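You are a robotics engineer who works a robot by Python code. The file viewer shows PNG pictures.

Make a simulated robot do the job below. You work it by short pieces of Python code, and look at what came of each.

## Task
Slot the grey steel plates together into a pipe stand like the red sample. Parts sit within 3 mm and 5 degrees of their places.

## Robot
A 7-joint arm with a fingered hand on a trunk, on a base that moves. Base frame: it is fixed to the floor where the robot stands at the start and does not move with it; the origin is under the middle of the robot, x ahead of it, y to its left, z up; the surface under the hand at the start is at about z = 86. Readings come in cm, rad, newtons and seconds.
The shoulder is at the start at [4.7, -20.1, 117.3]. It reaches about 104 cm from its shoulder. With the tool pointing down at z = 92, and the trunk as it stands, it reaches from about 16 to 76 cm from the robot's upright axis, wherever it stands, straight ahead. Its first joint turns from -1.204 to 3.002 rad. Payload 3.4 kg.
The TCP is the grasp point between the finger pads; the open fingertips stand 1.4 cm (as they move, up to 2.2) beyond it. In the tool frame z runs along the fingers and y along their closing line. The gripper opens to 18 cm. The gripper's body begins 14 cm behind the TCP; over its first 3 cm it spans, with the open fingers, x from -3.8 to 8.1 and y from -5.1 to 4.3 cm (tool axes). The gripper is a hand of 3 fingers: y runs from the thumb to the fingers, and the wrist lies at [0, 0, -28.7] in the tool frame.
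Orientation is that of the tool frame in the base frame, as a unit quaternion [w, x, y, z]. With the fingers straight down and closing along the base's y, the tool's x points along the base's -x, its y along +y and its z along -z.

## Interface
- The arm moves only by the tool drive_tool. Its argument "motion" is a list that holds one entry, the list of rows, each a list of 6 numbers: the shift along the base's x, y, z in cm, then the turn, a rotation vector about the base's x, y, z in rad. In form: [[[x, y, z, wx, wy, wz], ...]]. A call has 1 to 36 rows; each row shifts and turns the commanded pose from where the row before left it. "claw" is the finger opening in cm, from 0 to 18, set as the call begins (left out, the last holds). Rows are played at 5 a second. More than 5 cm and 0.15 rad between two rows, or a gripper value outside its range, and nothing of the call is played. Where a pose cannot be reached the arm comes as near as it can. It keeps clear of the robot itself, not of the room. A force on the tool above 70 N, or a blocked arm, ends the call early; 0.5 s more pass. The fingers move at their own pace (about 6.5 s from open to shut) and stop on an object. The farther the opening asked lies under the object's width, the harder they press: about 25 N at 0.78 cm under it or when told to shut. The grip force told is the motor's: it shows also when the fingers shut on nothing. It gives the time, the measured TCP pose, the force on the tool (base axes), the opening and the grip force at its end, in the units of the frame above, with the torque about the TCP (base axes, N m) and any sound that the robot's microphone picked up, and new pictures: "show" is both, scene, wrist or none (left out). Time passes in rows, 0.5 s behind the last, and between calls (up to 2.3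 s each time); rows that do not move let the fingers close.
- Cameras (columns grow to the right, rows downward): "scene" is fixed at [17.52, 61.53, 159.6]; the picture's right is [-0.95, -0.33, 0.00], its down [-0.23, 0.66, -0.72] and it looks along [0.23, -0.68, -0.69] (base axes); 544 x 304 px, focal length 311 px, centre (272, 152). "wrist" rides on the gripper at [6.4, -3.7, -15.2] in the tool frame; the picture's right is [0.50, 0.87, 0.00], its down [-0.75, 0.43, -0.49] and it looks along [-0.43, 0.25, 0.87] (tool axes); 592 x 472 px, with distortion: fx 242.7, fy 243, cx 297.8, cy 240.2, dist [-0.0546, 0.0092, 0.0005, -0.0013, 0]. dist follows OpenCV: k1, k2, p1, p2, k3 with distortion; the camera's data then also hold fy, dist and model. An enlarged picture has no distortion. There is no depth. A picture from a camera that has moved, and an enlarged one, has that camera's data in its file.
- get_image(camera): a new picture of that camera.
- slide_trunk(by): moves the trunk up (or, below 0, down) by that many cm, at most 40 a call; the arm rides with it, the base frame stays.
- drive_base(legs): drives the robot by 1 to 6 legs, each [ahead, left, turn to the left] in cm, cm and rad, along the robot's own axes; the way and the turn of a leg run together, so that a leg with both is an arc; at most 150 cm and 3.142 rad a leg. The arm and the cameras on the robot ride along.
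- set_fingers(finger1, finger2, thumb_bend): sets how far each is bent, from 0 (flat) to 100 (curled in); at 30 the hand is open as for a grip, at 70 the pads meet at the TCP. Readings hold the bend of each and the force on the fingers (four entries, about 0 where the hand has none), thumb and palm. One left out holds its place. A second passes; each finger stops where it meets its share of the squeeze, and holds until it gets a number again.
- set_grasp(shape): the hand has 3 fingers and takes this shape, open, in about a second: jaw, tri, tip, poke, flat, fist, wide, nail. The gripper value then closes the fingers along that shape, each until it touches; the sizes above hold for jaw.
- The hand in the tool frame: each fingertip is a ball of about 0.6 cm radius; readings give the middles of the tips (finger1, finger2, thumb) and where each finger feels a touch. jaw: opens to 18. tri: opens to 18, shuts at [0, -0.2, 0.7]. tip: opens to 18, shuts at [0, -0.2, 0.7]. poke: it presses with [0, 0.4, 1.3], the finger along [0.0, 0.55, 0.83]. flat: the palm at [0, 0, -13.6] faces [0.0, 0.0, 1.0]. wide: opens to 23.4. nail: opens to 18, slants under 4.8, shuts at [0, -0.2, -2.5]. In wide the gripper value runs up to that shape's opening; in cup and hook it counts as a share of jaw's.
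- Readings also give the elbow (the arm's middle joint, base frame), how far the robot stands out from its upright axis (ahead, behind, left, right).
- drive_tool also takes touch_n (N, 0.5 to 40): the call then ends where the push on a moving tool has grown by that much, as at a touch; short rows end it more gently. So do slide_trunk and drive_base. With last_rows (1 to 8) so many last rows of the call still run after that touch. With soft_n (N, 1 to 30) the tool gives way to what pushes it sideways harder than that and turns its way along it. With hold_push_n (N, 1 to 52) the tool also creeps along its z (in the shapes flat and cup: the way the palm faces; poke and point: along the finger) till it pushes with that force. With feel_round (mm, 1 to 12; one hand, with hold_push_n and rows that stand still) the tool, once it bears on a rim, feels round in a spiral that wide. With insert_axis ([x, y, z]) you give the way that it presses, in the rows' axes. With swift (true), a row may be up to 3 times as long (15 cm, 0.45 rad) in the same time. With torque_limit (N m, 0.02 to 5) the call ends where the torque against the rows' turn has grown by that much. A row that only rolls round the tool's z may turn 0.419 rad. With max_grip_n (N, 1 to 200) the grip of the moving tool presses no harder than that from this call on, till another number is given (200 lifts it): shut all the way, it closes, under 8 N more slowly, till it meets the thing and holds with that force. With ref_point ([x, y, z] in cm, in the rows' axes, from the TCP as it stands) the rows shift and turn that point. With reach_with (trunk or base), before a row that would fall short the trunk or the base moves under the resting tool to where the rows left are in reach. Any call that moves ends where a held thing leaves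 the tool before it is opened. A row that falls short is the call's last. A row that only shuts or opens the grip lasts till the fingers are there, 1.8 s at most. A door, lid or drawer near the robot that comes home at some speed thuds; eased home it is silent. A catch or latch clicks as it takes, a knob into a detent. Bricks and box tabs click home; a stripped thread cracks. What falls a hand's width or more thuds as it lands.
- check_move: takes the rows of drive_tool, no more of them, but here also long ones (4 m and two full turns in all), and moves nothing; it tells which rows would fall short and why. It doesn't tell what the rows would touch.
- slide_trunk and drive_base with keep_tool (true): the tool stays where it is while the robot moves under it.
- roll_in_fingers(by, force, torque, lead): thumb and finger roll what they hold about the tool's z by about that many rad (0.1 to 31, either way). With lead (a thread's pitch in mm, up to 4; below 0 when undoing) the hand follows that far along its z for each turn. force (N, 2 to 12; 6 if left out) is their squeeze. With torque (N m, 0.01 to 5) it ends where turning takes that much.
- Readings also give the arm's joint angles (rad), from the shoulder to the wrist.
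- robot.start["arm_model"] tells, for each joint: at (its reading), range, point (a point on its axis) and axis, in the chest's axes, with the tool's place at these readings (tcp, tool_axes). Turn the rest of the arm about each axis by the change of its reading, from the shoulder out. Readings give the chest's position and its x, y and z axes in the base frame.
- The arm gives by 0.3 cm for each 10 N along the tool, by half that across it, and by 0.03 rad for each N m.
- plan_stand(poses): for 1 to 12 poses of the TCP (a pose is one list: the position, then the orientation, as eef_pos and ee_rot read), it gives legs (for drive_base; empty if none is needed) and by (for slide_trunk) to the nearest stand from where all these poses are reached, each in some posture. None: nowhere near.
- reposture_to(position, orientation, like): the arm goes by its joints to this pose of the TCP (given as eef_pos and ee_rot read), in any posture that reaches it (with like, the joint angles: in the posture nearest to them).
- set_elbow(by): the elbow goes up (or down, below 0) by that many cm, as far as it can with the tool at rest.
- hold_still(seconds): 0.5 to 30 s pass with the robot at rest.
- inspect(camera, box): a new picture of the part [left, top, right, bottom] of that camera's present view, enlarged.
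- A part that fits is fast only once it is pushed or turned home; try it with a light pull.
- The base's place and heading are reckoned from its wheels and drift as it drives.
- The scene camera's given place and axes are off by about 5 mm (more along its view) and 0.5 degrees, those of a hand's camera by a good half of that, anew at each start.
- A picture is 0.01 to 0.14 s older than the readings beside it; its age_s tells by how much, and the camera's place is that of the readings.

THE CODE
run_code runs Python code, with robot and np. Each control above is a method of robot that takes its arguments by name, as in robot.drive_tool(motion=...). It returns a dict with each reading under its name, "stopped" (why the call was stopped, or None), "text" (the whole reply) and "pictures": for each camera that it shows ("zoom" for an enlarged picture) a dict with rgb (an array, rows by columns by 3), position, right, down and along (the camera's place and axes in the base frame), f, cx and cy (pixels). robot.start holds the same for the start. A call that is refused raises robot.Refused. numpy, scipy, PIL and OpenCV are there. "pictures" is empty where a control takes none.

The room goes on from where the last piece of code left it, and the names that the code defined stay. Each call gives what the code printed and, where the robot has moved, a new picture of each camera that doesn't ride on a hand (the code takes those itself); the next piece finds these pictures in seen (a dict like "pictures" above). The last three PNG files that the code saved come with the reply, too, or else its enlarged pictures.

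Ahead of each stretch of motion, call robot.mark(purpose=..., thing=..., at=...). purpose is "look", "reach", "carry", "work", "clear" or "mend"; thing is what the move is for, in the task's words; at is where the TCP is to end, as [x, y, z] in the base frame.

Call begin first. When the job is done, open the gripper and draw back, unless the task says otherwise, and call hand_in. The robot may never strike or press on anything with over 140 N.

Request:
begin()

```text
The code runs in /workdir/runs/start0.
clock: 0.0
eef_pos: [40.01, -25.1, 107.03]
ee_rot: [0.0, 0.001, 1.0, 0.001]
contact_force: [0.7, 0.6, -0.2]
torque: [0.0, -0.01, 0.0]
gripper_width: 17.99
finger_force: 0.0
shape: jaw
bend: [30.0, 30.0, 30.0]
finger forces: [0.0, 0.1, 0.1, 0.1, 0.0, 0.0]
fingertips: [[8.26, 4.78, 0.74], [-8.22, 4.77, 0.64], [0.03, -9.61, 0.64]]
joint angles: [-0.129, 2.302, 0.374, 2.042, -0.895, 1.328, 2.182]
elbow: [13.36, -48.19, 142.8]
trunk travel left (down, up): [-28.1, 26.1]
robot x, y, heading: [-0.09, -0.08, -0.003]
stands out: [49.2, 25.6, 23.7, 57.3]
chest position: [2.89, -0.61, 117.37]
chest axes: [[0.9958, 0.0004, -0.092], [0.0, 1.0, 0.0048], [0.092, -0.0047, 0.9957]]
at 0 s; pictures: scene
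```

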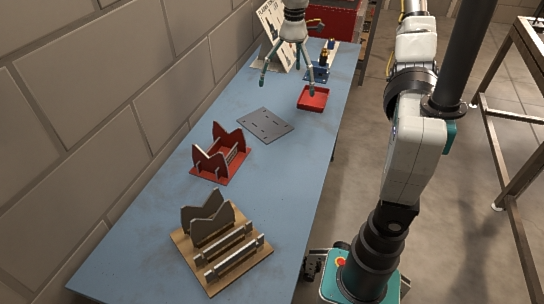

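```python
from PIL import Image
print(robot.start.keys())
print(robot.start['arm_model'])
def sv(p,name):
    Image.fromarray(p['rgb']).save(name)
Z={}
for n,b in dict(sample=[178,108,268,192],rack=[160,180,280,304],base=[226,96,306,152]).items():
    r=robot.inspect(camera='scene',box=b)
    p=r['pictures']['zoom']; Z[n]=p
    print(n,{k:v for k,v in p.items() if k!='rgb'},p['rgb'].shape)
    sv(p,n+'.png')
```

```text
dict_keys(['stopped', 'text', 'clock', 'eef_pos', 'ee_rot', 'contact_force', 'torque', 'gripper_width', 'finger_force', 'shape', 'bend', 'finger forces', 'fingertips', 'joint angles', 'elbow', 'trunk travel left (down, up)', 'robot x, y, heading', 'stands out', 'chest position', 'chest axes', 'pictures', 'arm_model'])
{'at': [-0.12985, 2.30279, 0.37367, 2.04221, -0.89588, 1.32854, 2.18149], 'range': [[-1.15192, 2.96706], [-0.40143, 2.56563], [-2.56563, 2.56563], [0.03491, 2.51327], [-2.86234, 2.86234], [-2.00713, 2.00713], [-3.00197, 3.00197]], 'point': [[1.72, -12.05, 0.1], [1.71, -19.54, 0.13], [2.69, -28.09, 7.83], [8.05, -47.26, 26.26], [18.95, -42.72, 26.46], [34.86, -23.9, 21.97], [35.37, -23.95, 16.5]], 'axis': [[-0.0004, -1.0, 0.0047], [-0.9919, 0.001, 0.1272], [0.0847, -0.7408, 0.6664], [-0.2738, 0.6258, 0.7304], [0.8151, 0.5541, -0.1691], [-0.5697, 0.8197, -0.0603], [0.0934, -0.0084, -0.9956]], 'slides': [False, False, False, False, False, False, False], 'tcp': [37.54, -24.14, -6.62], 'tool_axes': [[-0.9956, 0.0007, -0.0934], [0.0015, 1.0, -0.0083], [0.0934, -0.0084, -0.9956]]}
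sample {'position': array([ 17.52,  61.53, 159.6 ]), 'right': array([-0.9457, -0.3252,  0.    ]), 'down': array([-0.2256,  0.6562, -0.7201]), 'along': array([ 0.2342, -0.6809, -0.6939]), 'f': 1126.2, 'cx': 449.3, 'cy': 159.2, 'age_s': 0.077} (304, 544, 3)
rack {'position': array([ 17.52,  61.53, 159.6 ]), 'right': array([-0.9457, -0.3252,  0.    ]), 'down': array([-0.2256,  0.6562, -0.7201]), 'along': array([ 0.2342, -0.6809, -0.6939]), 'f': 762.9, 'cx': 399.5, 'cy': -68.6, 'age_s': 0.077} (304, 544, 3)
base {'position': array([ 17.52,  61.53, 159.6 ]), 'right': array([-0.9457, -0.3252,  0.    ]), 'down': array([-0.2256,  0.6562, -0.7201]), 'along': array([ 0.2342, -0.6809, -0.6939]), 'f': 1689.3, 'cx': 304.6, 'cy': 304.0, 'age_s': 0.077} (304, 544, 3)
at 0 s; pictures: sample.png, rack.png, base.png
```

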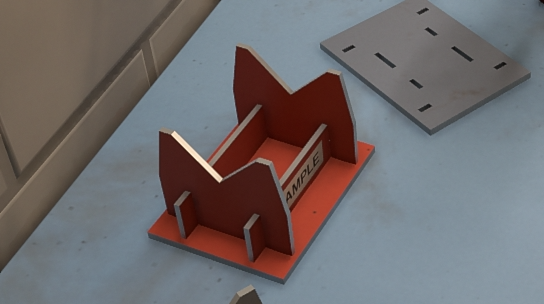

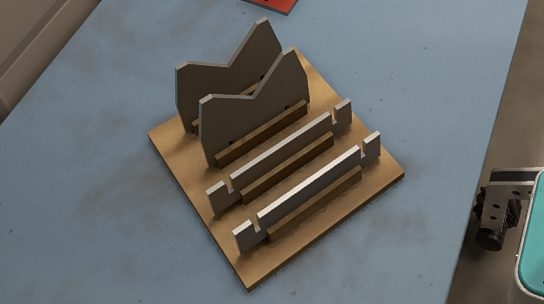

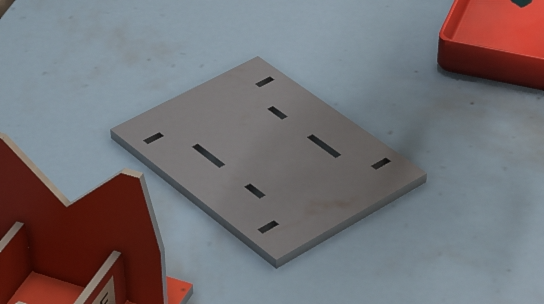

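```python
r=robot.get_image(camera='wrist'); W0=r['pictures']['wrist']
print({k:v for k,v in W0.items() if k!='rgb'})
def svb(p,name,s=2):
    im=Image.fromarray(p['rgb']); im.resize((im.width*s,im.height*s),Image.BICUBIC).save(name)
svb(W0,'w0.png')
for n,b in dict(rails=[185,218,275,288],vs=[170,186,260,250]).items():
    r=robot.inspect(camera='scene',box=b)
    p=r['pictures']['zoom']; Z[n]=p
    print(n,{k:v for k,v in p.items() if k in('f','cx','cy')},p['rgb'].shape)
    svb(p,n+'.png')
```

```text
{'position': array([ 33.74, -28.82, 122.15]), 'right': array([-5.003e-01,  8.659e-01,  8.000e-04]), 'down': array([0.7538, 0.435 , 0.4924]), 'along': array([ 0.426 ,  0.247 , -0.8704]), 'f': 242.7, 'cx': 297.8, 'cy': 240.2, 'fy': 243.0, 'dist': array([-0.0546,  0.0092,  0.0005, -0.0013,  0.    ]), 'model': 'radial', 'age_s': 0.024}
rails {'f': 1351.4, 'cx': 454.4, 'cy': -286.6} (304, 544, 3)
vs {'f': 1478.1, 'cx': 542.8, 'cy': -161.5} (304, 544, 3)
at 0 s; pictures: w0.png, rails.png, vs.png
```

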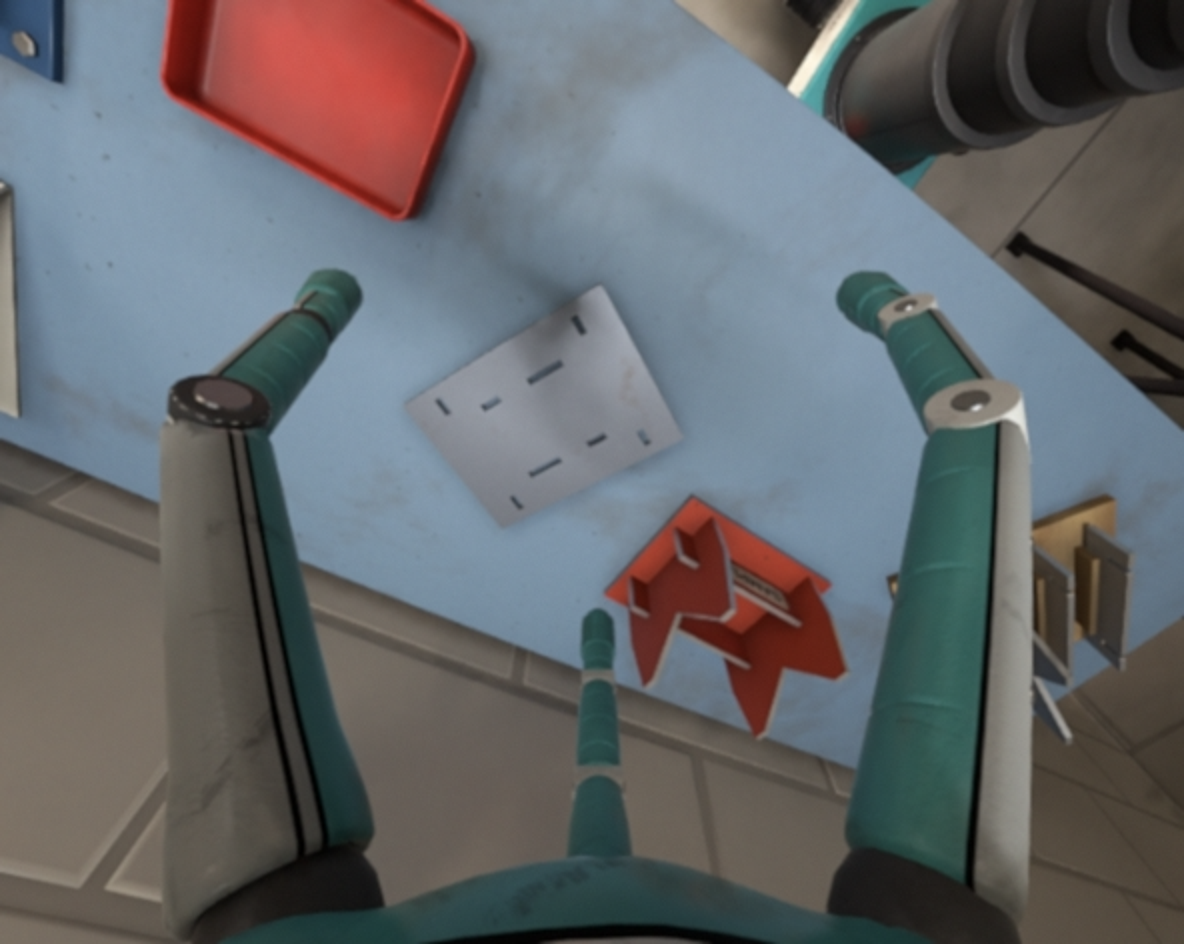

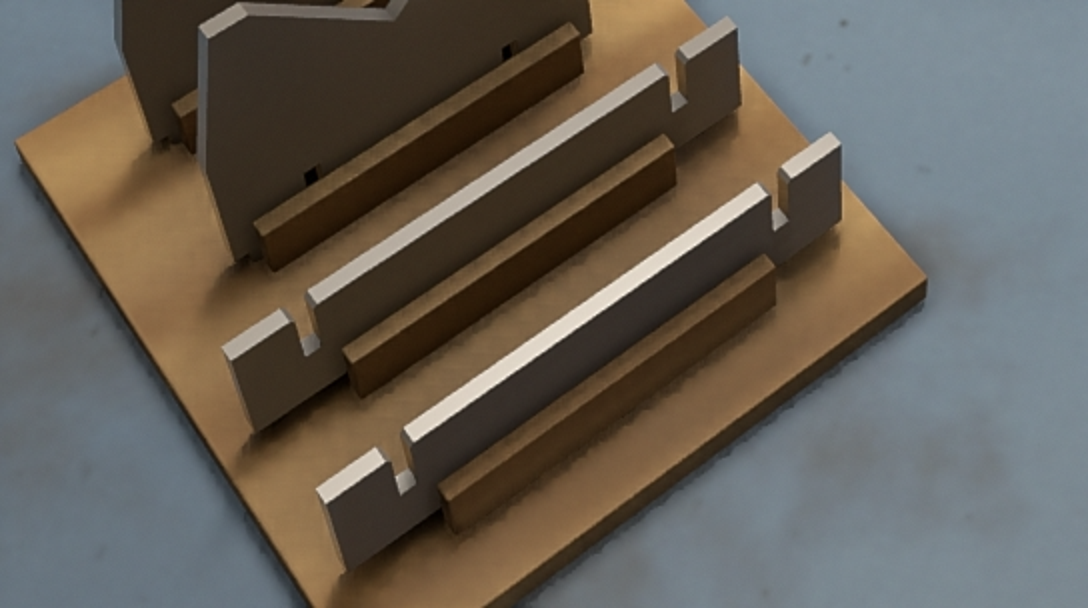

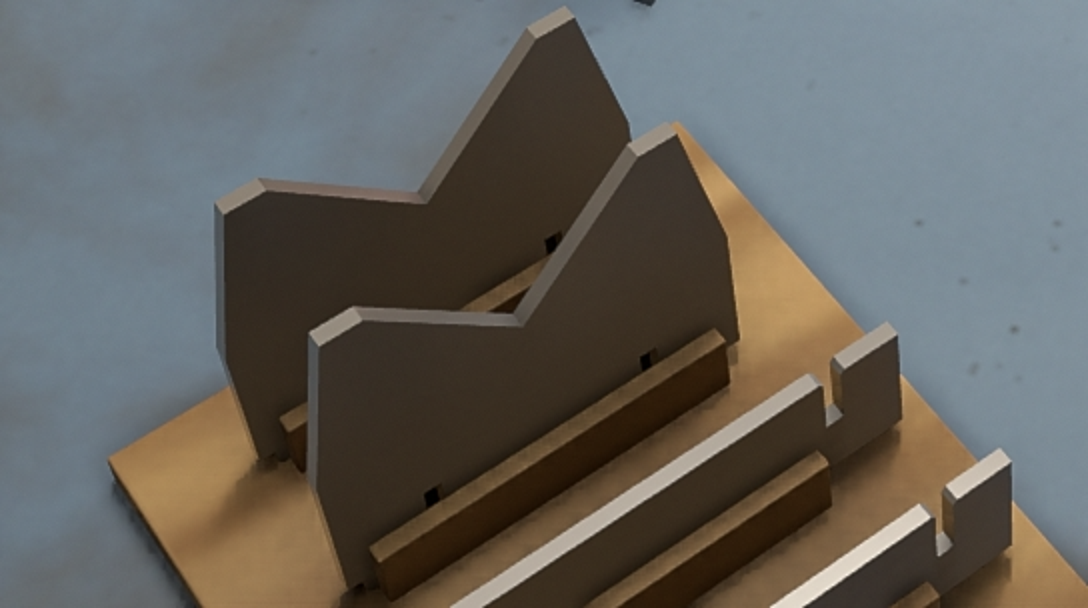

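```python
import cv2
from scipy.spatial.transform import Rotation as Rot
from scipy.optimize import least_squares
def ray(p,u,v):
    if 'dist' in p and p['dist'] is not None:
        K=np.array([[p['f'],0,p['cx']],[0,p.get('fy',p['f']),p['cy']],[0,0,1]])
        x,y=cv2.undistortPoints(np.array([[[u,v]]],float),K,np.array(p['dist']))[0,0]
    else:
        x=(u-p['cx'])/p['f']; y=(v-p['cy'])/p.get('fy',p['f'])
    d=x*np.array(p['right'])+y*np.array(p['down'])+np.array(p['along'])
    return np.array(p['position']),d/np.linalg.norm(d)
def onz(p,u,v,z):
    o,d=ray(p,u,v); return o+d*(z-o[2])/d[2]
def proj(p,X):
    X=np.atleast_2d(X)-np.array(p['position'])
    M=np.array([p['right'],p['down'],p['along']])
    c=X@M.T; x=c[:,0]/c[:,2]; y=c[:,1]/c[:,2]
    if 'dist' in p and p['dist'] is not None:
        k1,k2,p1,p2,k3=p['dist']; r2=x*x+y*y; g=1+k1*r2+k2*r2**2+k3*r2**3
        x,y=x*g+2*p1*x*y+p2*(r2+2*x*x), y*g+p1*(r2+2*y*y)+2*p2*x*y
    return np.stack([p['f']*x+p['cx'],p.get('fy',p['f'])*y+p['cy']],1)
def tri(obs):
    A=np.zeros((3,3));b=np.zeros(3)
    R=[ray(*o) for o in obs]
    for o,d in R:
        M=np.eye(3)-np.outer(d,d);A+=M;b+=M@o
    X=np.linalg.solve(A,b)
    return X,[np.linalg.norm(np.cross(X-o,d)) for o,d in R]
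def zoom(cam,box,name,s=2):
    p=robot.inspect(camera=cam,box=[int(round(x)) for x in box])['pictures']['zoom']; Z[name]=p
    if s: svb(p,name+'.png',s)
    return p
p=zoom('wrist',[195,135,350,270],'wbase0'); print({k:v for k,v in p.items() if k!='rgb'},p['rgb'].shape)
p=zoom('wrist',[295,240,435,375],'wsample0')
svb(Z['base'],'base.png')
```

```text
{'position': array([ 33.74, -28.82, 122.15]), 'right': array([-5.003e-01,  8.659e-01,  8.000e-04]), 'down': array([0.7538, 0.435 , 0.4924]), 'along': array([ 0.426 ,  0.247 , -0.8704]), 'f': 842.8, 'cx': 385.7, 'cy': 371.9, 'age_s': 0.024} (476, 592, 3)
at 0 s; pictures: wbase0.png, wsample0.png, base.png
```

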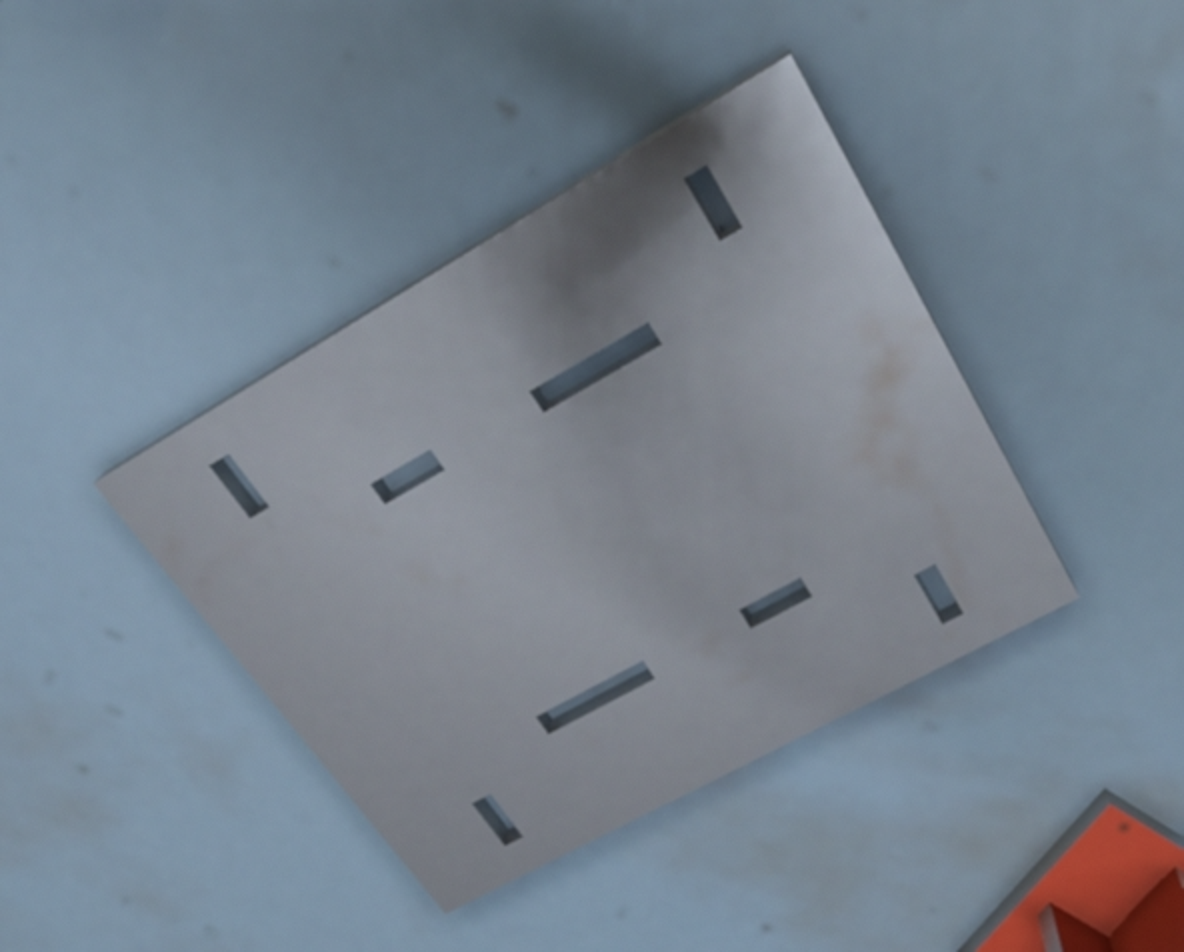

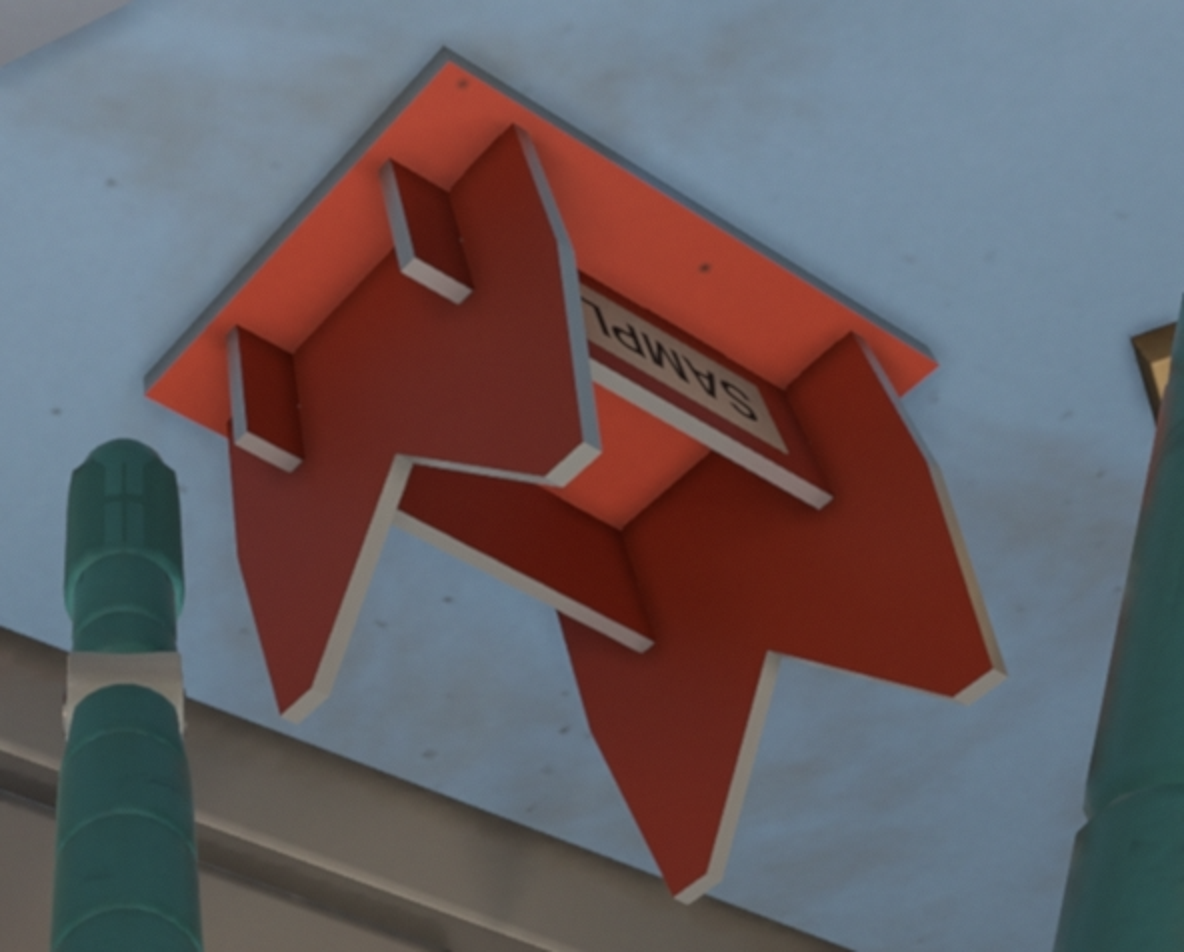

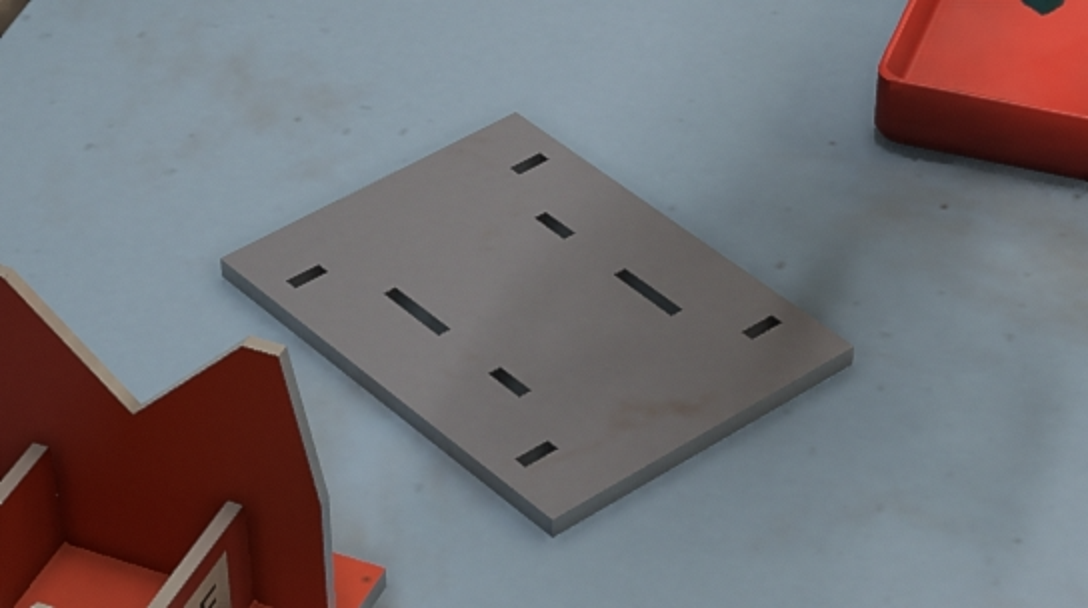

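```python
np.set_printoptions(precision=2,suppress=True,linewidth=160)
wb=Z['wbase0']; sb=Z['base']
cw=[(96,483),(791,53),(1079,596),(447,912)]
cs=[(517,113),(853,349),(553,520),(221,260)]
for a,b in zip(cw,cs):
    print(tri([(wb,a[0]/2,a[1]/2),(sb,b[0]/2,b[1]/2)]), onz(wb,a[0]/2,a[1]/2,86.8), onz(sb,b[0]/2,b[1]/2,86.8))
slots_w={'a':[(210,465),(229,455),(268,508),(251,518)],'b':[(684,178),(706,165),(742,227),(721,240)],
'c':[(915,574),(935,564),(963,613),(943,624)],'d':[(473,803),(490,795),(522,836),(505,845)],
's1':[(371,485),(431,450),(444,468),(385,503)],'l1':[(530,392),(649,323),(662,343),(544,412)],
's2':[(740,611),(802,578),(812,595),(751,628)],'l2':[(537,717),(644,661),(655,677),(548,733)]}
for k,v in slots_w.items():
    P=np.array([onz(wb,a[0]/2,a[1]/2,86.8) for a in v])
    print(k,P.mean(0),np.linalg.norm(P-np.roll(P,1,0),axis=1))
# sample
ws=Z['wsample0']; ss=Z['sample']
for a,b in [((451,62),(374,146)),((937,364),(284,279)),((600,450),(340,72)),((1006,675),(271,164)),((688,904),(160,131)),((412,459),(291,94)),((780,655),(220,182))]:
    print(tri([(ws,a[0]/2,a[1]/2),(ss,b[0],b[1])]))
```

```text
(array([ 54.14, -35.41,  85.14]), [np.float64(0.4171092258219877), np.float64(0.4171092258219772)]) [ 52.77 -35.06  86.8 ] [ 53.78 -33.51  86.8 ]
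(array([ 38.16, -26.03,  85.5 ]), [np.float64(0.6156413472744823), np.float64(0.6156413472744805)]) [ 37.41 -26.22  86.8 ] [ 38.41 -24.49  86.8 ]
(array([ 44.97, -14.11,  85.74]), [np.float64(0.502230586158281), np.float64(0.5022305861582985)]) [ 44.14 -14.62  86.8 ] [ 45.1  -13.15  86.8 ]
(array([ 60.9 , -23.29,  85.44]), [np.float64(0.3715721982423338), np.float64(0.37157219824233106)]) [ 59.45 -23.49  86.8 ] [ 60.53 -22.01  86.8 ]
a [ 51.27 -32.28  86.8 ] [1.44 0.51 1.41 0.48]
b [ 40.66 -26.15  86.8 ] [1.43 0.52 1.42 0.51]
c [ 45.7  -17.43  86.8 ] [1.44 0.51 1.41 0.53]
d [ 56.3  -23.57  86.8 ] [1.41 0.49 1.38 0.52]
s1 [ 49.19 -29.15  86.8 ] [0.5  1.63 0.48 1.62]
l1 [ 44.92 -26.67  86.8 ] [0.52 3.02 0.5  3.01]
s2 [ 47.77 -20.56  86.8 ] [0.5  1.65 0.48 1.64]
l2 [ 52.03 -23.04  86.8 ] [0.5  3.01 0.49 3.02]
(array([ 49.28, -10.06,  85.83]), [np.float64(0.4872702798032808), np.float64(0.48727027980327126)])
(array([50.41,  7.86, 86.04]), [np.float64(0.3886661463828613), np.float64(0.38866614638284813)])
(array([50.96, -7.3 , 96.64]), [np.float64(0.39457655639634603), np.float64(0.3945765563963336)])
(array([51.73,  5.14, 96.7 ]), [np.float64(0.3102057694083339), np.float64(0.31020576940834205)])
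(array([62.21,  4.52, 96.63]), [np.float64(0.2344272414105245), np.float64(0.2344272414105413)])
(array([56.26, -7.58, 92.41]), [np.float64(0.3720346012539211), np.float64(0.3720346012539305)])
(array([57.04,  4.84, 92.59]), [np.float64(0.3530119610523657), np.float64(0.3530119610523759)])
at 0 s; pictures: none, as the robot has not moved
```

```python
p=zoom('scene',[245,20,335,102],'hand0')
p=zoom('scene',[195,250,245,290],'railL')
p=zoom('scene',[232,215,278,255],'railR')
for n in ['hand0','railL','railR']: print({k:v for k,v in Z[n].items() if k in('f','cx','cy')})
def Rq(q): return Rot.from_quat([q[1],q[2],q[3],q[0]]).as_matrix()
S0=robot.start
tips=np.array(S0['fingertips'])@Rq(S0['ee_rot']).T+np.array(S0['eef_pos'])
print(proj(Z['hand0'],tips)*2, proj(W0,tips)*2)
print(S0['eef_pos'],S0['ee_rot'])
```

```text
{'f': 1153.7, 'cx': 205.3, 'cy': 489.4}
{'f': 2365.0, 'cx': 667.2, 'cy': -744.8}
{'f': 2365.0, 'cx': 401.2, 'cy': -478.8}
[[726.43 533.63]
 [354.55 462.43]
 [626.4  338.67]] [[858.08 304.39]
 [597.11 631.38]
 [333.69 300.79]]
[40.01, -25.1, 107.03] [0.0, 0.001, 1.0, 0.001]
at 0 s; pictures: hand0.png, railL.png, railR.png
```

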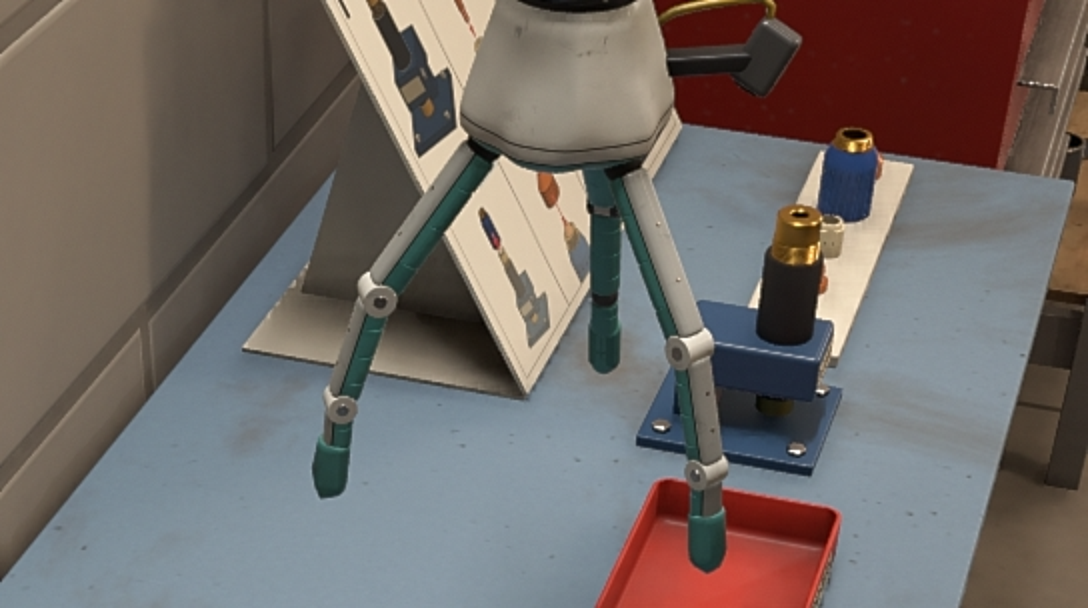

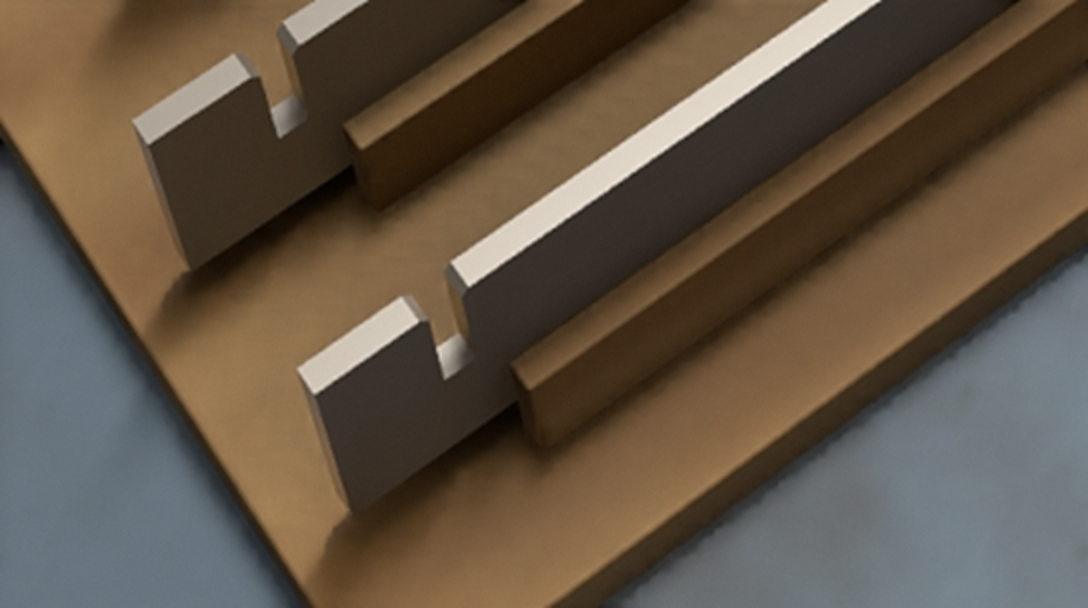

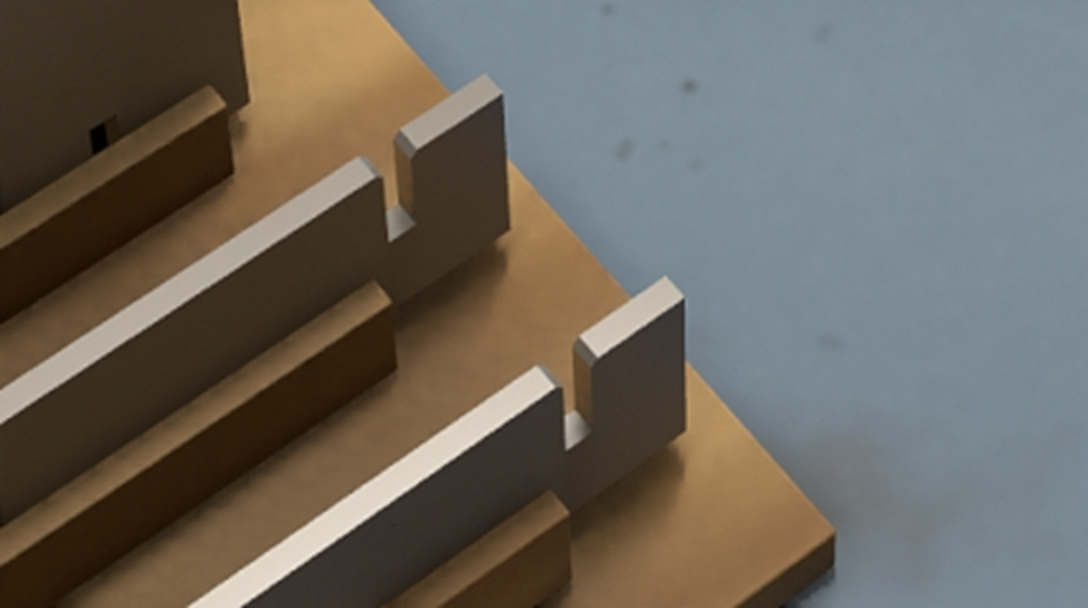

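```python
CAL={'s':np.zeros(6),'w':np.zeros(6)}
def isw(p): return abs(p['position'][2]-159.6)>0.01 or abs(p['position'][0]-17.52)>0.01
def cor(p,cal=None):
    cal=cal or CAL
    c=cal['w'] if isw(p) else cal['s']
    M=np.array([p['right'],p['down'],p['along']]).T
    U,_,Vt=np.linalg.svd(M); M=U@Vt
    q=dict(p); q['position']=np.array(p['position'])+M@c[:3]
    M2=M@Rot.from_rotvec(c[3:]).as_matrix()
    q['right'],q['down'],q['along']=M2.T
    return q
OBS=[] # (pic,name,u,v,sigma)
def add(pic,name,u,v,s=2,sig=0.7): OBS.append((pic,name,u/s,v/s,sig))
for i,(a,b) in enumerate(zip(cw,cs)): add('wbase0','bc%d'%i,*a); add('base','bc%d'%i,*b)
slots_s={'a':(530,163.5),'b':(762,327),'c':(536,454),'d':(307,276.5),'s1':(554.5,225.5),'l1':(648,291.5),'s2':(509.5,381.5),'l2':(417.5,311.5)}
for k in slots_s: add('wbase0','sl'+k,*np.mean(slots_w[k],0)); add('base','sl'+k,*slots_s[k])
for i,(a,b) in enumerate([((451,62),(374,146)),((937,364),(284,279)),((600,450),(340,72)),((1006,675),(271,164)),((688,904),(160,131)),((412,459),(291,94)),((780,655),(220,182))]):
    add('wsample0','sm%d'%i,*a,sig=1); add('sample','sm%d'%i,*b,s=1,sig=1.5)
FIX={'t0':tips[0],'t1':tips[1],'t2':tips[2]}
Z['W0']=W0
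for i,(a,b) in enumerate(zip([(707,555),(330,483),(604,360)],[(867,298),(598,623),(331,296)])):
    add('hand0','t%d'%i,*a,sig=1.5); add('W0','t%d'%i,*b,sig=2)
def bundle(flat=lambda n:n[:2] in('bc','sl')):
    names=sorted({o[1] for o in OBS if o[1] not in FIX})
    X0=np.array([tri([(cor(Z[o[0]]),o[2],o[3]) for o in OBS if o[1]==n])[0] for n in names])
    pics=sorted({o[0] for o in OBS})
    fl=[i for i,n in enumerate(names) if flat(n)]
    def f(x):
        cal={'s':x[:6],'w':x[6:12]}; X=x[12:].reshape(-1,3); P=dict(zip(names,X)); P.update(FIX)
        r=[x[:3]/[.5,.5,1.],x[3:6]/.009,x[6:9]/.3,x[9:12]/.005,(X[fl,2]-X[fl,2].mean())/.02]
        for pn in pics:
            oo=[o for o in OBS if o[0]==pn]
            r.append(((proj(cor(Z[pn],cal),np.array([P[o[1]] for o in oo]))-np.array([o[2:4] for o in oo]))/np.array([[o[4]] for o in oo])).ravel())
        return np.concatenate(r)
    s=least_squares(f,np.r_[CAL['s'],CAL['w'],X0.ravel()])
    CAL['s']=s.x[:6];CAL['w']=s.x[6:12]
    sd=np.sqrt(np.diag(np.linalg.inv(s.jac.T@s.jac)))
    print('rms',np.sqrt(np.mean(s.fun**2)),'s',s.x[:3],np.degrees(s.x[3:6]),'w',s.x[6:9],np.degrees(s.x[9:12]),'sd',sd[:3],sd[6:9],sd[12:15])
    return dict(zip(names,s.x[12:].reshape(-1,3)))
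P=bundle()
for k,v in P.items(): print(k,v)
def vert(p,top,bot,zb,s=2):
    B=onz(p,bot[0]/s,bot[1]/s,zb); o,d=ray(p,top[0]/s,top[1]/s)
    t=((B-o)[:2]@d[:2])/(d[:2]@d[:2]); return B,o+t*d
zt=P['bc2'][2]
print('base thick',vert(cor(Z['base']),(553,537),(553,520),zt))
```

```text
rms 0.4215898869829961 s [ 0.1  -0.76  0.69] [ 0.12  0.56 -0.24] w [-0.04  0.15  0.05] [-0.19 -0.18 -0.01] sd [0.34 0.27 0.59] [0.11 0.11 0.1 ] [0.14 0.15 0.18]
bc0 [ 53.01 -35.06  87.02]
bc1 [ 37.7  -26.21  87.01]
bc2 [ 44.42 -14.67  87.02]
bc3 [ 59.73 -23.51  87.01]
sla [ 51.51 -32.29  87.02]
slb [ 40.93 -26.17  87.02]
slc [ 45.98 -17.48  87.02]
sld [ 56.56 -23.6   87.02]
sll1 [ 45.18 -26.68  87.02]
sll2 [ 52.27 -23.06  87.02]
sls1 [ 49.44 -29.15  87.02]
sls2 [ 48.03 -20.6   87.02]
sm0 [ 48.64 -10.73  87.02]
sm1 [49.94  6.83 86.97]
sm2 [50.27 -8.11 97.53]
sm3 [51.22  4.09 97.43]
sm4 [61.47  3.5  97.4 ]
sm5 [55.45 -8.34 93.42]
sm6 [56.38  3.83 93.42]
base thick (array([ 44.4 , -14.65,  87.02]), array([ 44.4 , -14.65,  86.28]))
at 0 s; pictures: none, as the robot has not moved
```

```python
rl,rr=cor(Z['railL']),cor(Z['railR']); vs=cor(Z['vs'])
B,T=vert(rr,(835,533),(835,567),86.25); print('board',B,T); zb=T[2]
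print('strip',vert(rl,(527,389),(541,451),zb),vert(rr,(391,305),(397,368),zb),vert(rr,(569,515),(571,578),zb),vert(rr,(225,106),(234,172),zb))
zs=vert(rr,(391,305),(397,368),zb)[1][2]
print('strip back',onz(rl,511/2,364/2,zs),onz(rr,552/2,491/2,zs),onz(rl,344/2,124/2,zs),onz(rr,375/2,281/2,zs),onz(rr,210/2,85/2,zs))
for z in (91.5,92,92.5):
    print(z)
    for nm,L,R in [('r1',[(298,369),(315,395),(403,295),(419,321),(450,262),(467,288)],[(667,276),(685,299),(578,337),(596,360),(539,365),(557,388)]),
               ('r2',[(133,121),(149,146),(235,53),(251,77),(282,22),(298,46)],[(485,73),(503,94),(399,129),(416,151),(361,155),(378,177)])]:
        A=np.array([onz(rl,u/2,v/2,z) for u,v in L]);Bq=np.array([onz(rr,u/2,v/2,z) for u,v in R])
        d=A[2:].mean(0)-Bq[2:].mean(0)
        print(nm,A[1],Bq[1],'c',(A.mean(0)+Bq.mean(0))/2,'len',np.linalg.norm(A[:2].mean(0)-Bq[:2].mean(0)),'notch',np.linalg.norm(d),'ang',np.degrees(np.arctan2(d[1],d[0])),'th',np.linalg.norm(A[0]-A[1]),np.linalg.norm(Bq[0]-Bq[1]))
    print(vert(rl,(352,515),(315,395),z))
for z in (98,98.5):
  for nm,pts in [('v1',[(308,333),(319,347),(353,306),(364,320),(627,144),(638,157),(667,122),(678,135)]),('v2',[(214,203),(224,215),(258,178),(268,191),(526,28),(536,40),(565,6),(576,18)])]:
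    A=np.array([onz(vs,u/2,v/2,z) for u,v in pts]); d=A[:2].mean(0)-A[6:].mean(0)
    print(nm,z,A.mean(0),np.linalg.norm(d),np.degrees(np.arctan2(d[1],d[0])))
d=P['sla']+P['sld']-P['slb']-P['slc'];print(np.linalg.norm(d)/2,np.degrees(np.arctan2(d[1],d[0])))
```

```text
board [29.27 22.66 86.25] [29.28 22.66 87.38]
strip (array([38.95, 33.99, 87.38]), array([38.93, 33.98, 89.51])) (array([37.32, 22.2 , 87.38]), array([37.32, 22.2 , 89.39])) (array([33.14, 24.85, 87.38]), array([33.12, 24.84, 89.43])) (array([41.5 , 19.55, 87.38]), array([41.51, 19.55, 89.44]))
strip back [39.37 33.65 89.39] [33.55 24.51 89.39] [43.57 30.99 89.39] [37.75 21.86 89.39] [41.95 19.21 89.39]
91.5
r1 [41.23 35.82 91.5 ] [32.25 21.68 91.5 ] c [36.96 28.61 91.5 ] len 16.764490113220496 notch 12.36793475547105 ang 57.54329575442308 th 0.49831024855787065 0.5204935124784289
r2 [45.44 33.17 91.5 ] [36.48 19.   91.5 ] c [41.18 25.94 91.5 ] len 16.76181937217864 notch 12.38688385173314 ang 57.592049179747114 th 0.5149670421515542 0.5267037192565729
(array([41.23, 35.82, 91.5 ]), array([41.24, 35.83, 87.39]))
92
r1 [41.06 36.   92.  ] [32.14 21.97 92.  ] c [36.82 28.84 92.  ] len 16.64151982175917 notch 12.277213920457067 ang 57.543295754423 th 0.49465506095064377 0.5166756069828827
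r2 [45.23 33.37 92.  ] [36.34 19.31 92.  ] c [41.01 26.19 92.  ] len 16.63886867104199 notch 12.296024021982403 ang 57.592049179747065 th 0.511189674224544 0.5228402608732091
(array([41.06, 36.  , 92.  ]), array([41.07, 36.01, 87.92]))
92.5
r1 [40.89 36.18 92.5 ] [32.04 22.25 92.5 ] c [36.68 29.08 92.5 ] len 16.51854953029785 notch 12.186493085443097 ang 57.543295754423035 th 0.49099987334341694 0.512857701487345
r2 [45.03 33.57 92.5 ] [36.2  19.61 92.5 ] c [40.84 26.44 92.5 ] len 16.51591796990535 notch 12.205164192231653 ang 57.592049179747114 th 0.5074123062975218 0.5189768024898493
(array([40.89, 36.18, 92.5 ]), array([40.89, 36.19, 88.45]))
v1 98 [45.3  23.39 98.  ] 10.35617144512954 57.446707332019905
v2 98 [49.49 20.75 98.  ] 10.354439544798563 57.61254146158278
v1 98.5 [45.08 23.69 98.5 ] 10.272199942671952 57.446707332019905
v2 98.5 [49.24 21.07 98.5 ] 10.270482085201667 57.61254146158276
12.220947809000174 -30.051528634965376
at 0 s; pictures: none, as the robot has not moved
```

```python
from scipy.spatial.transform import Slerp
R0=np.diag([-1.,1,-1])
def Rpsi(d): return Rot.from_euler('z',d,degrees=True).as_matrix()@R0
ST={'r':robot.start}
def pose(r=None):
    r=r or ST['r']; return np.array(r['eef_pos'],float),Rq(r['ee_rot'])
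def rows_to(pts,R1=None,vmax=4.0,wmax=0.13,start=None,rotspan=(0,1),rnd=3.0,nmin=2):
    p0,Ra=start or pose()
    R1=Ra if R1 is None else R1
    rv=R1 if np.ndim(R1)==1 else Rot.from_matrix(R1@Ra.T).as_rotvec()
    W=[p0]+[np.array(p,float) for p in pts]
    path=[W[0]]
    for i in range(1,len(W)-1):
        a,b,c=W[i-1],W[i],W[i+1]
        ra=min(rnd,np.linalg.norm(a-b)/2); rc=min(2*rnd,np.linalg.norm(c-b)/2)
        A=b+(a-b)/np.linalg.norm(a-b)*ra; C=b+(c-b)/np.linalg.norm(c-b)*rc
        for t in np.linspace(0,1,12): path.append((1-t)**2*A+2*t*(1-t)*b+t*t*C)
    path.append(W[-1]); path=np.array(path)
    s=np.r_[0,np.cumsum(np.linalg.norm(np.diff(path,axis=0),axis=1)+1e-9)]
    for n in range(nmin,200):
        t=(np.arange(n)+.5)/n; v=np.minimum(1,np.minimum(t,1-t)/0.25); u=np.r_[0,np.cumsum(v)]/v.sum()
        Pp=np.stack([np.interp(u*s[-1],s,path[:,k]) for k in range(3)],1)
        w=np.clip((u-rotspan[0])/(rotspan[1]-rotspan[0]),0,1)
        rows=np.c_[np.diff(Pp,axis=0),np.outer(np.diff(w),rv)]
        if np.linalg.norm(rows[:,:3],axis=1).max()<=vmax and np.linalg.norm(rows[:,3:],axis=1).max()<=wmax: break
    return rows
def rep(r):
    ST['r']=r; p,R=pose(r)
    e=Rot.from_matrix(R@R0.T).as_euler('xyz',degrees=True)
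    print('pos',p,'rpy',e,'F',r['contact_force'],'T',r['torque'],'w',r['gripper_width'],'ff',r['finger_force'],'stop',r['stopped'])
    return r
def drive(rows,**k): return rep(robot.drive_tool(motion=[np.asarray(rows,float).tolist()],**k))
PSI=57.55
nrm=Rpsi(PSI)[:,1]
c1=np.array([36.78,28.91,0])
g1=c1+0.28*nrm
rows=rows_to([[g1[0],g1[1]-3,106],[g1[0],g1[1],100]],Rpsi(PSI),vmax=3.5,rotspan=(0,.9))
print(len(rows)); print(robot.check_move(motion=[rows.tolist()])['text'])
p0,_=pose()
for turn in (-87.6,92.4):
    m=[[g1[0]-p0[0],g1[1]-p0[1],-7,0,0,np.radians(PSI)],[0,0,-9,0,0,0],[0,0,13,0,0,0],[48-g1[0],-25-g1[1],0,0,0,np.radians(turn)],[0,0,-14,0,0,0]]
    print(robot.check_move(motion=[m])['text'])
m=[[49.3-p0[0],21-p0[1],0,0,0,np.radians(PSI)],[0,0,-15,0,0,0]]
print(robot.check_move(motion=[m])['text'])
```

```text
22
would fall short: row 10, 11, 12, 13, 14, 15, 16, 17, 18, 19, 20, 21 (row 10: joint 2 at its end (1 is at the shoulder); short by 3.1 cm and 0.052 rad; another posture of the arm reaches the last pose; with reach_with the robot looks for a place from which the rows are in reach)
fingertips at the last pose, as now bent (base frame): [[28.0, 24.7, 99.4], [36.9, 38.7, 99.4], [44.6, 24.0, 99.4]]
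would fall short: row 1, 2, 3, 4 (row 1: joint 2 at its end (1 is at the shoulder); short by 32.4 cm and 0.593 rad; another posture of the arm reaches the last pose; with reach_with the robot looks for a place from which the rows are in reach)
fingertips at the last pose, as now bent (base frame): [[43.1, -16.6, 89.4], [57.5, -25.0, 89.4], [43.1, -33.3, 89.4]]
would fall short: row 1, 2, 3, 4 (row 1: joint 2 at its end (1 is at the shoulder); short by 32.4 cm and 0.593 rad; another posture of the arm reaches the last pose; with reach_with the robot looks for a place from which the rows are in reach)
fingertips at the last pose, as now bent (base frame): [[52.6, -33.3, 89.4], [38.3, -24.9, 89.4], [52.7, -16.6, 89.4]]
would fall short: row 1, 2 (row 1: joint 2 at its end (1 is at the shoulder); short by 25.6 cm and 0.559 rad; another posture of the arm reaches the last pose; with reach_with the robot looks for a place from which the rows are in reach)
fingertips at the last pose, as now bent (base frame): [[40.7, 16.6, 91.4], [49.6, 30.6, 91.4], [57.3, 15.9, 91.4]]
at 0 s; pictures: scene
```

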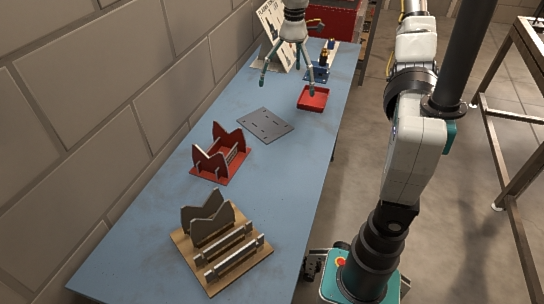

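```python
AM=robot.start['arm_model']; q0=np.array(AM['at']); RG=np.array(AM['range']); PT=np.array(AM['point']); AX=np.array(AM['axis']); AX/=np.linalg.norm(AX,axis=1)[:,None]
Cp=np.array(S0['chest position']); CR=np.array(S0['chest axes']).T
def fk(q,Cp=Cp,CR=CR,allp=False):
    R=np.eye(3);t=np.zeros(3);pts=[]
    for i in range(7):
        pts.append(Cp+CR@(R@PT[i]+t))
        Ri=Rot.from_rotvec(AX[i]*(q[i]-q0[i])).as_matrix()
        t=t+R@(PT[i]-Ri@PT[i]);R=R@Ri
    p=Cp+CR@(R@np.array(AM['tcp'])+t); Rt=CR@R@np.array(AM['tool_axes']).T
    return (p,Rt,np.array(pts)) if allp else (p,Rt)
print(fk(q0,allp=True))
def ik(p,R,qi,Cp=Cp,CR=CR,wc=0.02):
    mid=RG.mean(1);h=(RG[:,1]-RG[:,0])/2
    def f(q):
        a,b=fk(q,Cp,CR); return np.r_[a-p,30*Rot.from_matrix(b@R.T).as_rotvec(),wc*((q-mid)/h)**3]
    s=least_squares(f,np.clip(qi,RG[:,0]+1e-3,RG[:,1]-1e-3),bounds=(RG[:,0],RG[:,1]),max_nfev=60)
    return s.x,np.linalg.norm(s.fun[:6])
def quat(R):
    x,y,z,w=Rot.from_matrix(R).as_quat(); return [w,x,y,z]
poses=[([36.5,29,91],57.55),([36.5,29,104],57.55),([49,21,92],57.55),([49,21,108],57.55),([42,0,105],57.55),([48,-25,90],-30),([48,-25,90],150),([48,-25,100],150),([54,-28,92],60),([43,-22,100],60)]
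print(robot.plan_stand(poses=[list(p)+quat(Rpsi(a)) for p,a in poses])['text'])
for dz,dy,yaw in [(0,0,0),(15,0,0),(25,0,0),(0,25,0),(20,25,0),(0,0,35),(20,0,35)]:
    Rz=Rot.from_euler('z',yaw,degrees=True).as_matrix()
    C=Rz@Cp+[0,dy,dz]; print(dz,dy,yaw)
    q=q0.copy()
    for p,a in [poses[i] for i in (9,4,1,0,3,5,6)]:
        q,e=ik(np.array(p,float),Rpsi(a),q,C,Rz@CR)
        print('  ',p,a,q,round(e,2),fk(q,C,Rz@CR,True)[2][3])
```

```text
(array([ 39.66, -24.7 , 107.21]), array([[-1.,  0.,  0.],
       [ 0.,  1., -0.],
       [-0., -0., -1.]]), array([[  4.61, -12.66, 117.25],
       [  4.6 , -20.15, 117.25],
       [  6.29, -28.74, 124.78],
       [ 13.32, -47.99, 142.55],
       [ 24.19, -43.45, 141.77],
       [ 39.62, -24.6 , 135.92],
       [ 39.63, -24.62, 130.43]]))
legs: [[0.0, 7.5, 0.0]]
by: 0.0
0 0 0
   [43, -22, 100] 60 [-0.5   2.25  0.64  2.01 -1.09  1.29  1.3 ] 0.0 [ 21.01 -48.9  137.15]
   [42, 0, 105] 57.55 [-1.06  2.57  1.5   1.89 -1.18  1.56  1.87] 2.38 [ 35.78 -38.42 130.89]
   [36.5, 29, 104] 57.55 [-1.12  2.57  1.49  2.06 -1.19  1.04  2.02] 23.37 [ 36.49 -38.42 129.13]
   [36.5, 29, 91] 57.55 [-1.15  2.57  1.28  2.11 -1.32  0.86  2.01] 24.36 [ 37.04 -38.52 127.37]
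   [49, 21, 108] 57.55 [-1.09  2.57  1.5   1.83 -1.17  1.21  1.81] 18.49 [ 36.16 -38.42 129.98]
   [48, -25, 90] -30 [-0.66  2.32  0.48  1.89 -1.14  1.05  2.75] 0.0 [ 25.43 -47.21 135.29]
   [48, -25, 90] 150 [-0.78  2.22  0.68  1.88 -1.26  1.18 -0.33] 0.0 [ 25.33 -49.52 131.37]
15 0 0
   [43, -22, 100] 60 [-0.74  2.34  0.49  2.05 -1.29  0.94  1.4 ] 0.0 [ 27.1  -46.67 149.04]
   [42, 0, 105] 57.55 [-1.15  2.57  1.23  1.99 -1.37  1.26  1.91] 3.01 [ 37.06 -38.56 142.21]
   [36.5, 29, 104] 57.55 [-1.15  2.57  1.25  2.12 -1.34  0.83  2.01] 24.71 [ 37.05 -38.55 142.25]
   [36.5, 29, 91] 57.55 [-1.15  2.57  1.02  2.14 -1.44  0.65  1.98] 28.3 [ 37.11 -38.81 141.58]
   [49, 21, 108] 57.55 [-1.15  2.57  1.28  1.91 -1.29  0.99  1.82] 18.78 [ 37.04 -38.52 142.36]
   [48, -25, 90] -30 [-0.99  2.4   0.46  1.81 -1.31  0.77  2.85] 0.0 [ 31.94 -44.96 143.59]
   [48, -25, 90] 150 [-0.86  2.57  0.31  2.09  1.9  -0.57  3.  ] 3.26 [ 33.03 -40.29 148.92]
25 0 0
   [43, -22, 100] 60 [-0.94  2.47  0.41  1.97 -1.4   0.7   1.49] 0.0 [ 32.66 -43.1  155.58]
   [42, 0, 105] 57.55 [-1.15  2.57  0.98  2.02 -1.46  0.98  1.9 ] 5.61 [ 37.11 -38.87 151.46]
   [36.5, 29, 104] 57.55 [-1.15  2.57  1.07  2.14 -1.42  0.69  1.99] 27.27 [ 37.1  -38.74 151.72]
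   [36.5, 29, 91] 57.55 [-1.15  2.57  0.87  2.13 -1.49  0.52  1.95] 32.52 [ 37.09 -39.05 151.15]
   [49, 21, 108] 57.55 [-1.15  2.57  1.1   1.94 -1.35  0.81  1.8 ] 20.76 [ 37.1  -38.71 151.8 ]
   [48, -25, 90] -30 [-1.15  2.57  0.31  1.7  -1.23  0.49  2.82] 0.78 [ 36.64 -40.3  149.95]
   [48, -25, 90] 150 [-1.15  2.57  0.37  1.91  1.8  -0.51  3.  ] 4.42 [ 36.67 -40.13 150.26]
0 25 0
   [43, -22, 100] 60 [ 0.05  2.04 -0.09  1.74 -1.12  1.37  0.63] 0.0 [  8.52 -29.59 134.27]
   [42, 0, 105] 57.55 [-0.32  2.21  0.55  1.99 -1.01  1.39  1.24] 0.0 [ 16.86 -25.   138.47]
   [36.5, 29, 104] 57.55 [-1.03  2.57  1.49  2.04 -1.15  1.44  2.01] 4.85 [ 35.33 -13.42 131.86]
   [36.5, 29, 91] 57.55 [-1.15  2.57  1.29  2.12 -1.37  1.23  2.05] 5.51 [ 37.03 -13.52 127.39]
   [49, 21, 108] 57.55 [-1.06  2.57  1.5   1.66 -1.2   1.67  1.67] 1.16 [ 35.78 -13.42 130.88]
   [48, -25, 90] -30 [-0.69  1.78  0.66  1.56 -1.42  1.45  2.21] 0.0 [ 13.29 -32.41 122.48]
   [48, -25, 90] 150 [-0.34  2.38 -0.1   1.91  2.24 -0.84  2.31] 0.0 [ 18.92 -22.05 140.97]
20 25 0
   [43, -22, 100] 60 [-0.43  1.9   0.01  1.74 -1.34  1.02  0.72] 0.0 [ 13.65 -31.49 146.67]
   [42, 0, 105] 57.55 [-0.72  2.22  0.49  2.07 -1.35  1.01  1.4 ] 0.0 [ 24.21 -24.99 151.96]
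   [36.5, 29, 104] 57.55 [-1.15  2.57  1.11  2.14 -1.46  1.05  2.04] 6.99 [ 37.1  -13.69 146.85]
   [36.5, 29, 91] 57.55 [-1.15  2.57  0.81  2.13 -1.59  0.72  2.01] 11.99 [ 37.07 -14.16 145.98]
   [49, 21, 108] 57.55 [-1.15  2.57  1.13  1.81 -1.35  1.23  1.7 ] 1.73 [ 37.09 -13.66 146.91]
   [48, -25, 90] -30 [-1.06  1.97  0.42  1.44 -1.24  0.86  2.15] 0.0 [ 20.71 -30.03 141.2 ]
   [48, -25, 90] 150 [-0.87  2.21  0.1   1.82  1.82 -0.59  2.58] 0.0 [ 25.44 -25.9  147.83]
0 0 35
   [43, -22, 100] 60 [ 1.09  2.2  -0.9   2.28 -1.2   1.5   1.32] 0.0 [ 20.76 -49.93 129.93]
   [42, 0, 105] 57.55 [-0.18  2.11  0.53  2.2  -1.03  1.44  1.99] 0.0 [ 40.54 -35.61 136.82]
   [36.5, 29, 104] 57.55 [-1.12  2.57  1.51  1.81 -1.24  1.52  2.41] 4.97 [ 51.97 -10.51 129.  ]
   [36.5, 29, 91] 57.55 [-1.15  2.57  1.24  1.89 -1.34  1.23  2.42] 5.43 [ 52.47 -10.33 127.24]
   [49, 21, 108] 57.55 [-0.75  2.55  1.02  1.6  -0.99  1.48  1.99] 0.0 [ 47.77 -14.73 138.18]
   [48, -25, 90] -30 [-0.84  1.06  1.23  2.17 -1.7   1.93  2.82] 0.0 [ 25.2  -49.66 106.63]
   [48, -25, 90] 150 [-0.86  1.06  1.24  2.17 -1.69  1.92 -0.32] 0.0 [ 25.16 -49.77 106.96]
20 0 35
   [43, -22, 100] 60 [ 0.76  2.03 -1.23  2.3  -1.62  0.96  1.49] 0.0 [ 29.27 -47.86 149.11]
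   [42, 0, 105] 57.55 [ 1.45  1.28 -1.44  2.29 -1.67  1.55  2.19] 0.0 [ 47.37 -35.27 134.64]
   [36.5, 29, 104] 57.55 [ 1.6   0.41 -1.61  1.73 -1.63  1.51  2.5 ] 0.0 [ 52.31  -2.92 134.95]
   [36.5, 29, 91] 57.55 [ 1.41  0.38 -1.7   1.63 -1.82  1.37  2.47] 0.0 [ 51.04  -2.61 127.73]
   [49, 21, 108] 57.55 [ 1.74  0.7  -1.69  1.71 -1.52  1.49  2.18] 0.0 [ 53.9  -14.25 139.28]
   [48, -25, 90] -30 [ 1.11  1.83 -1.69  2.02 -1.75  0.93  2.95] 0.0 [ 32.22 -48.44 140.53]
   [48, -25, 90] 150 [ 0.55  1.84 -1.24  2.02 -1.68  0.77 -0.16] 0.0 [ 35.15 -46.23 144.35]
at 0 s; pictures: scene
```

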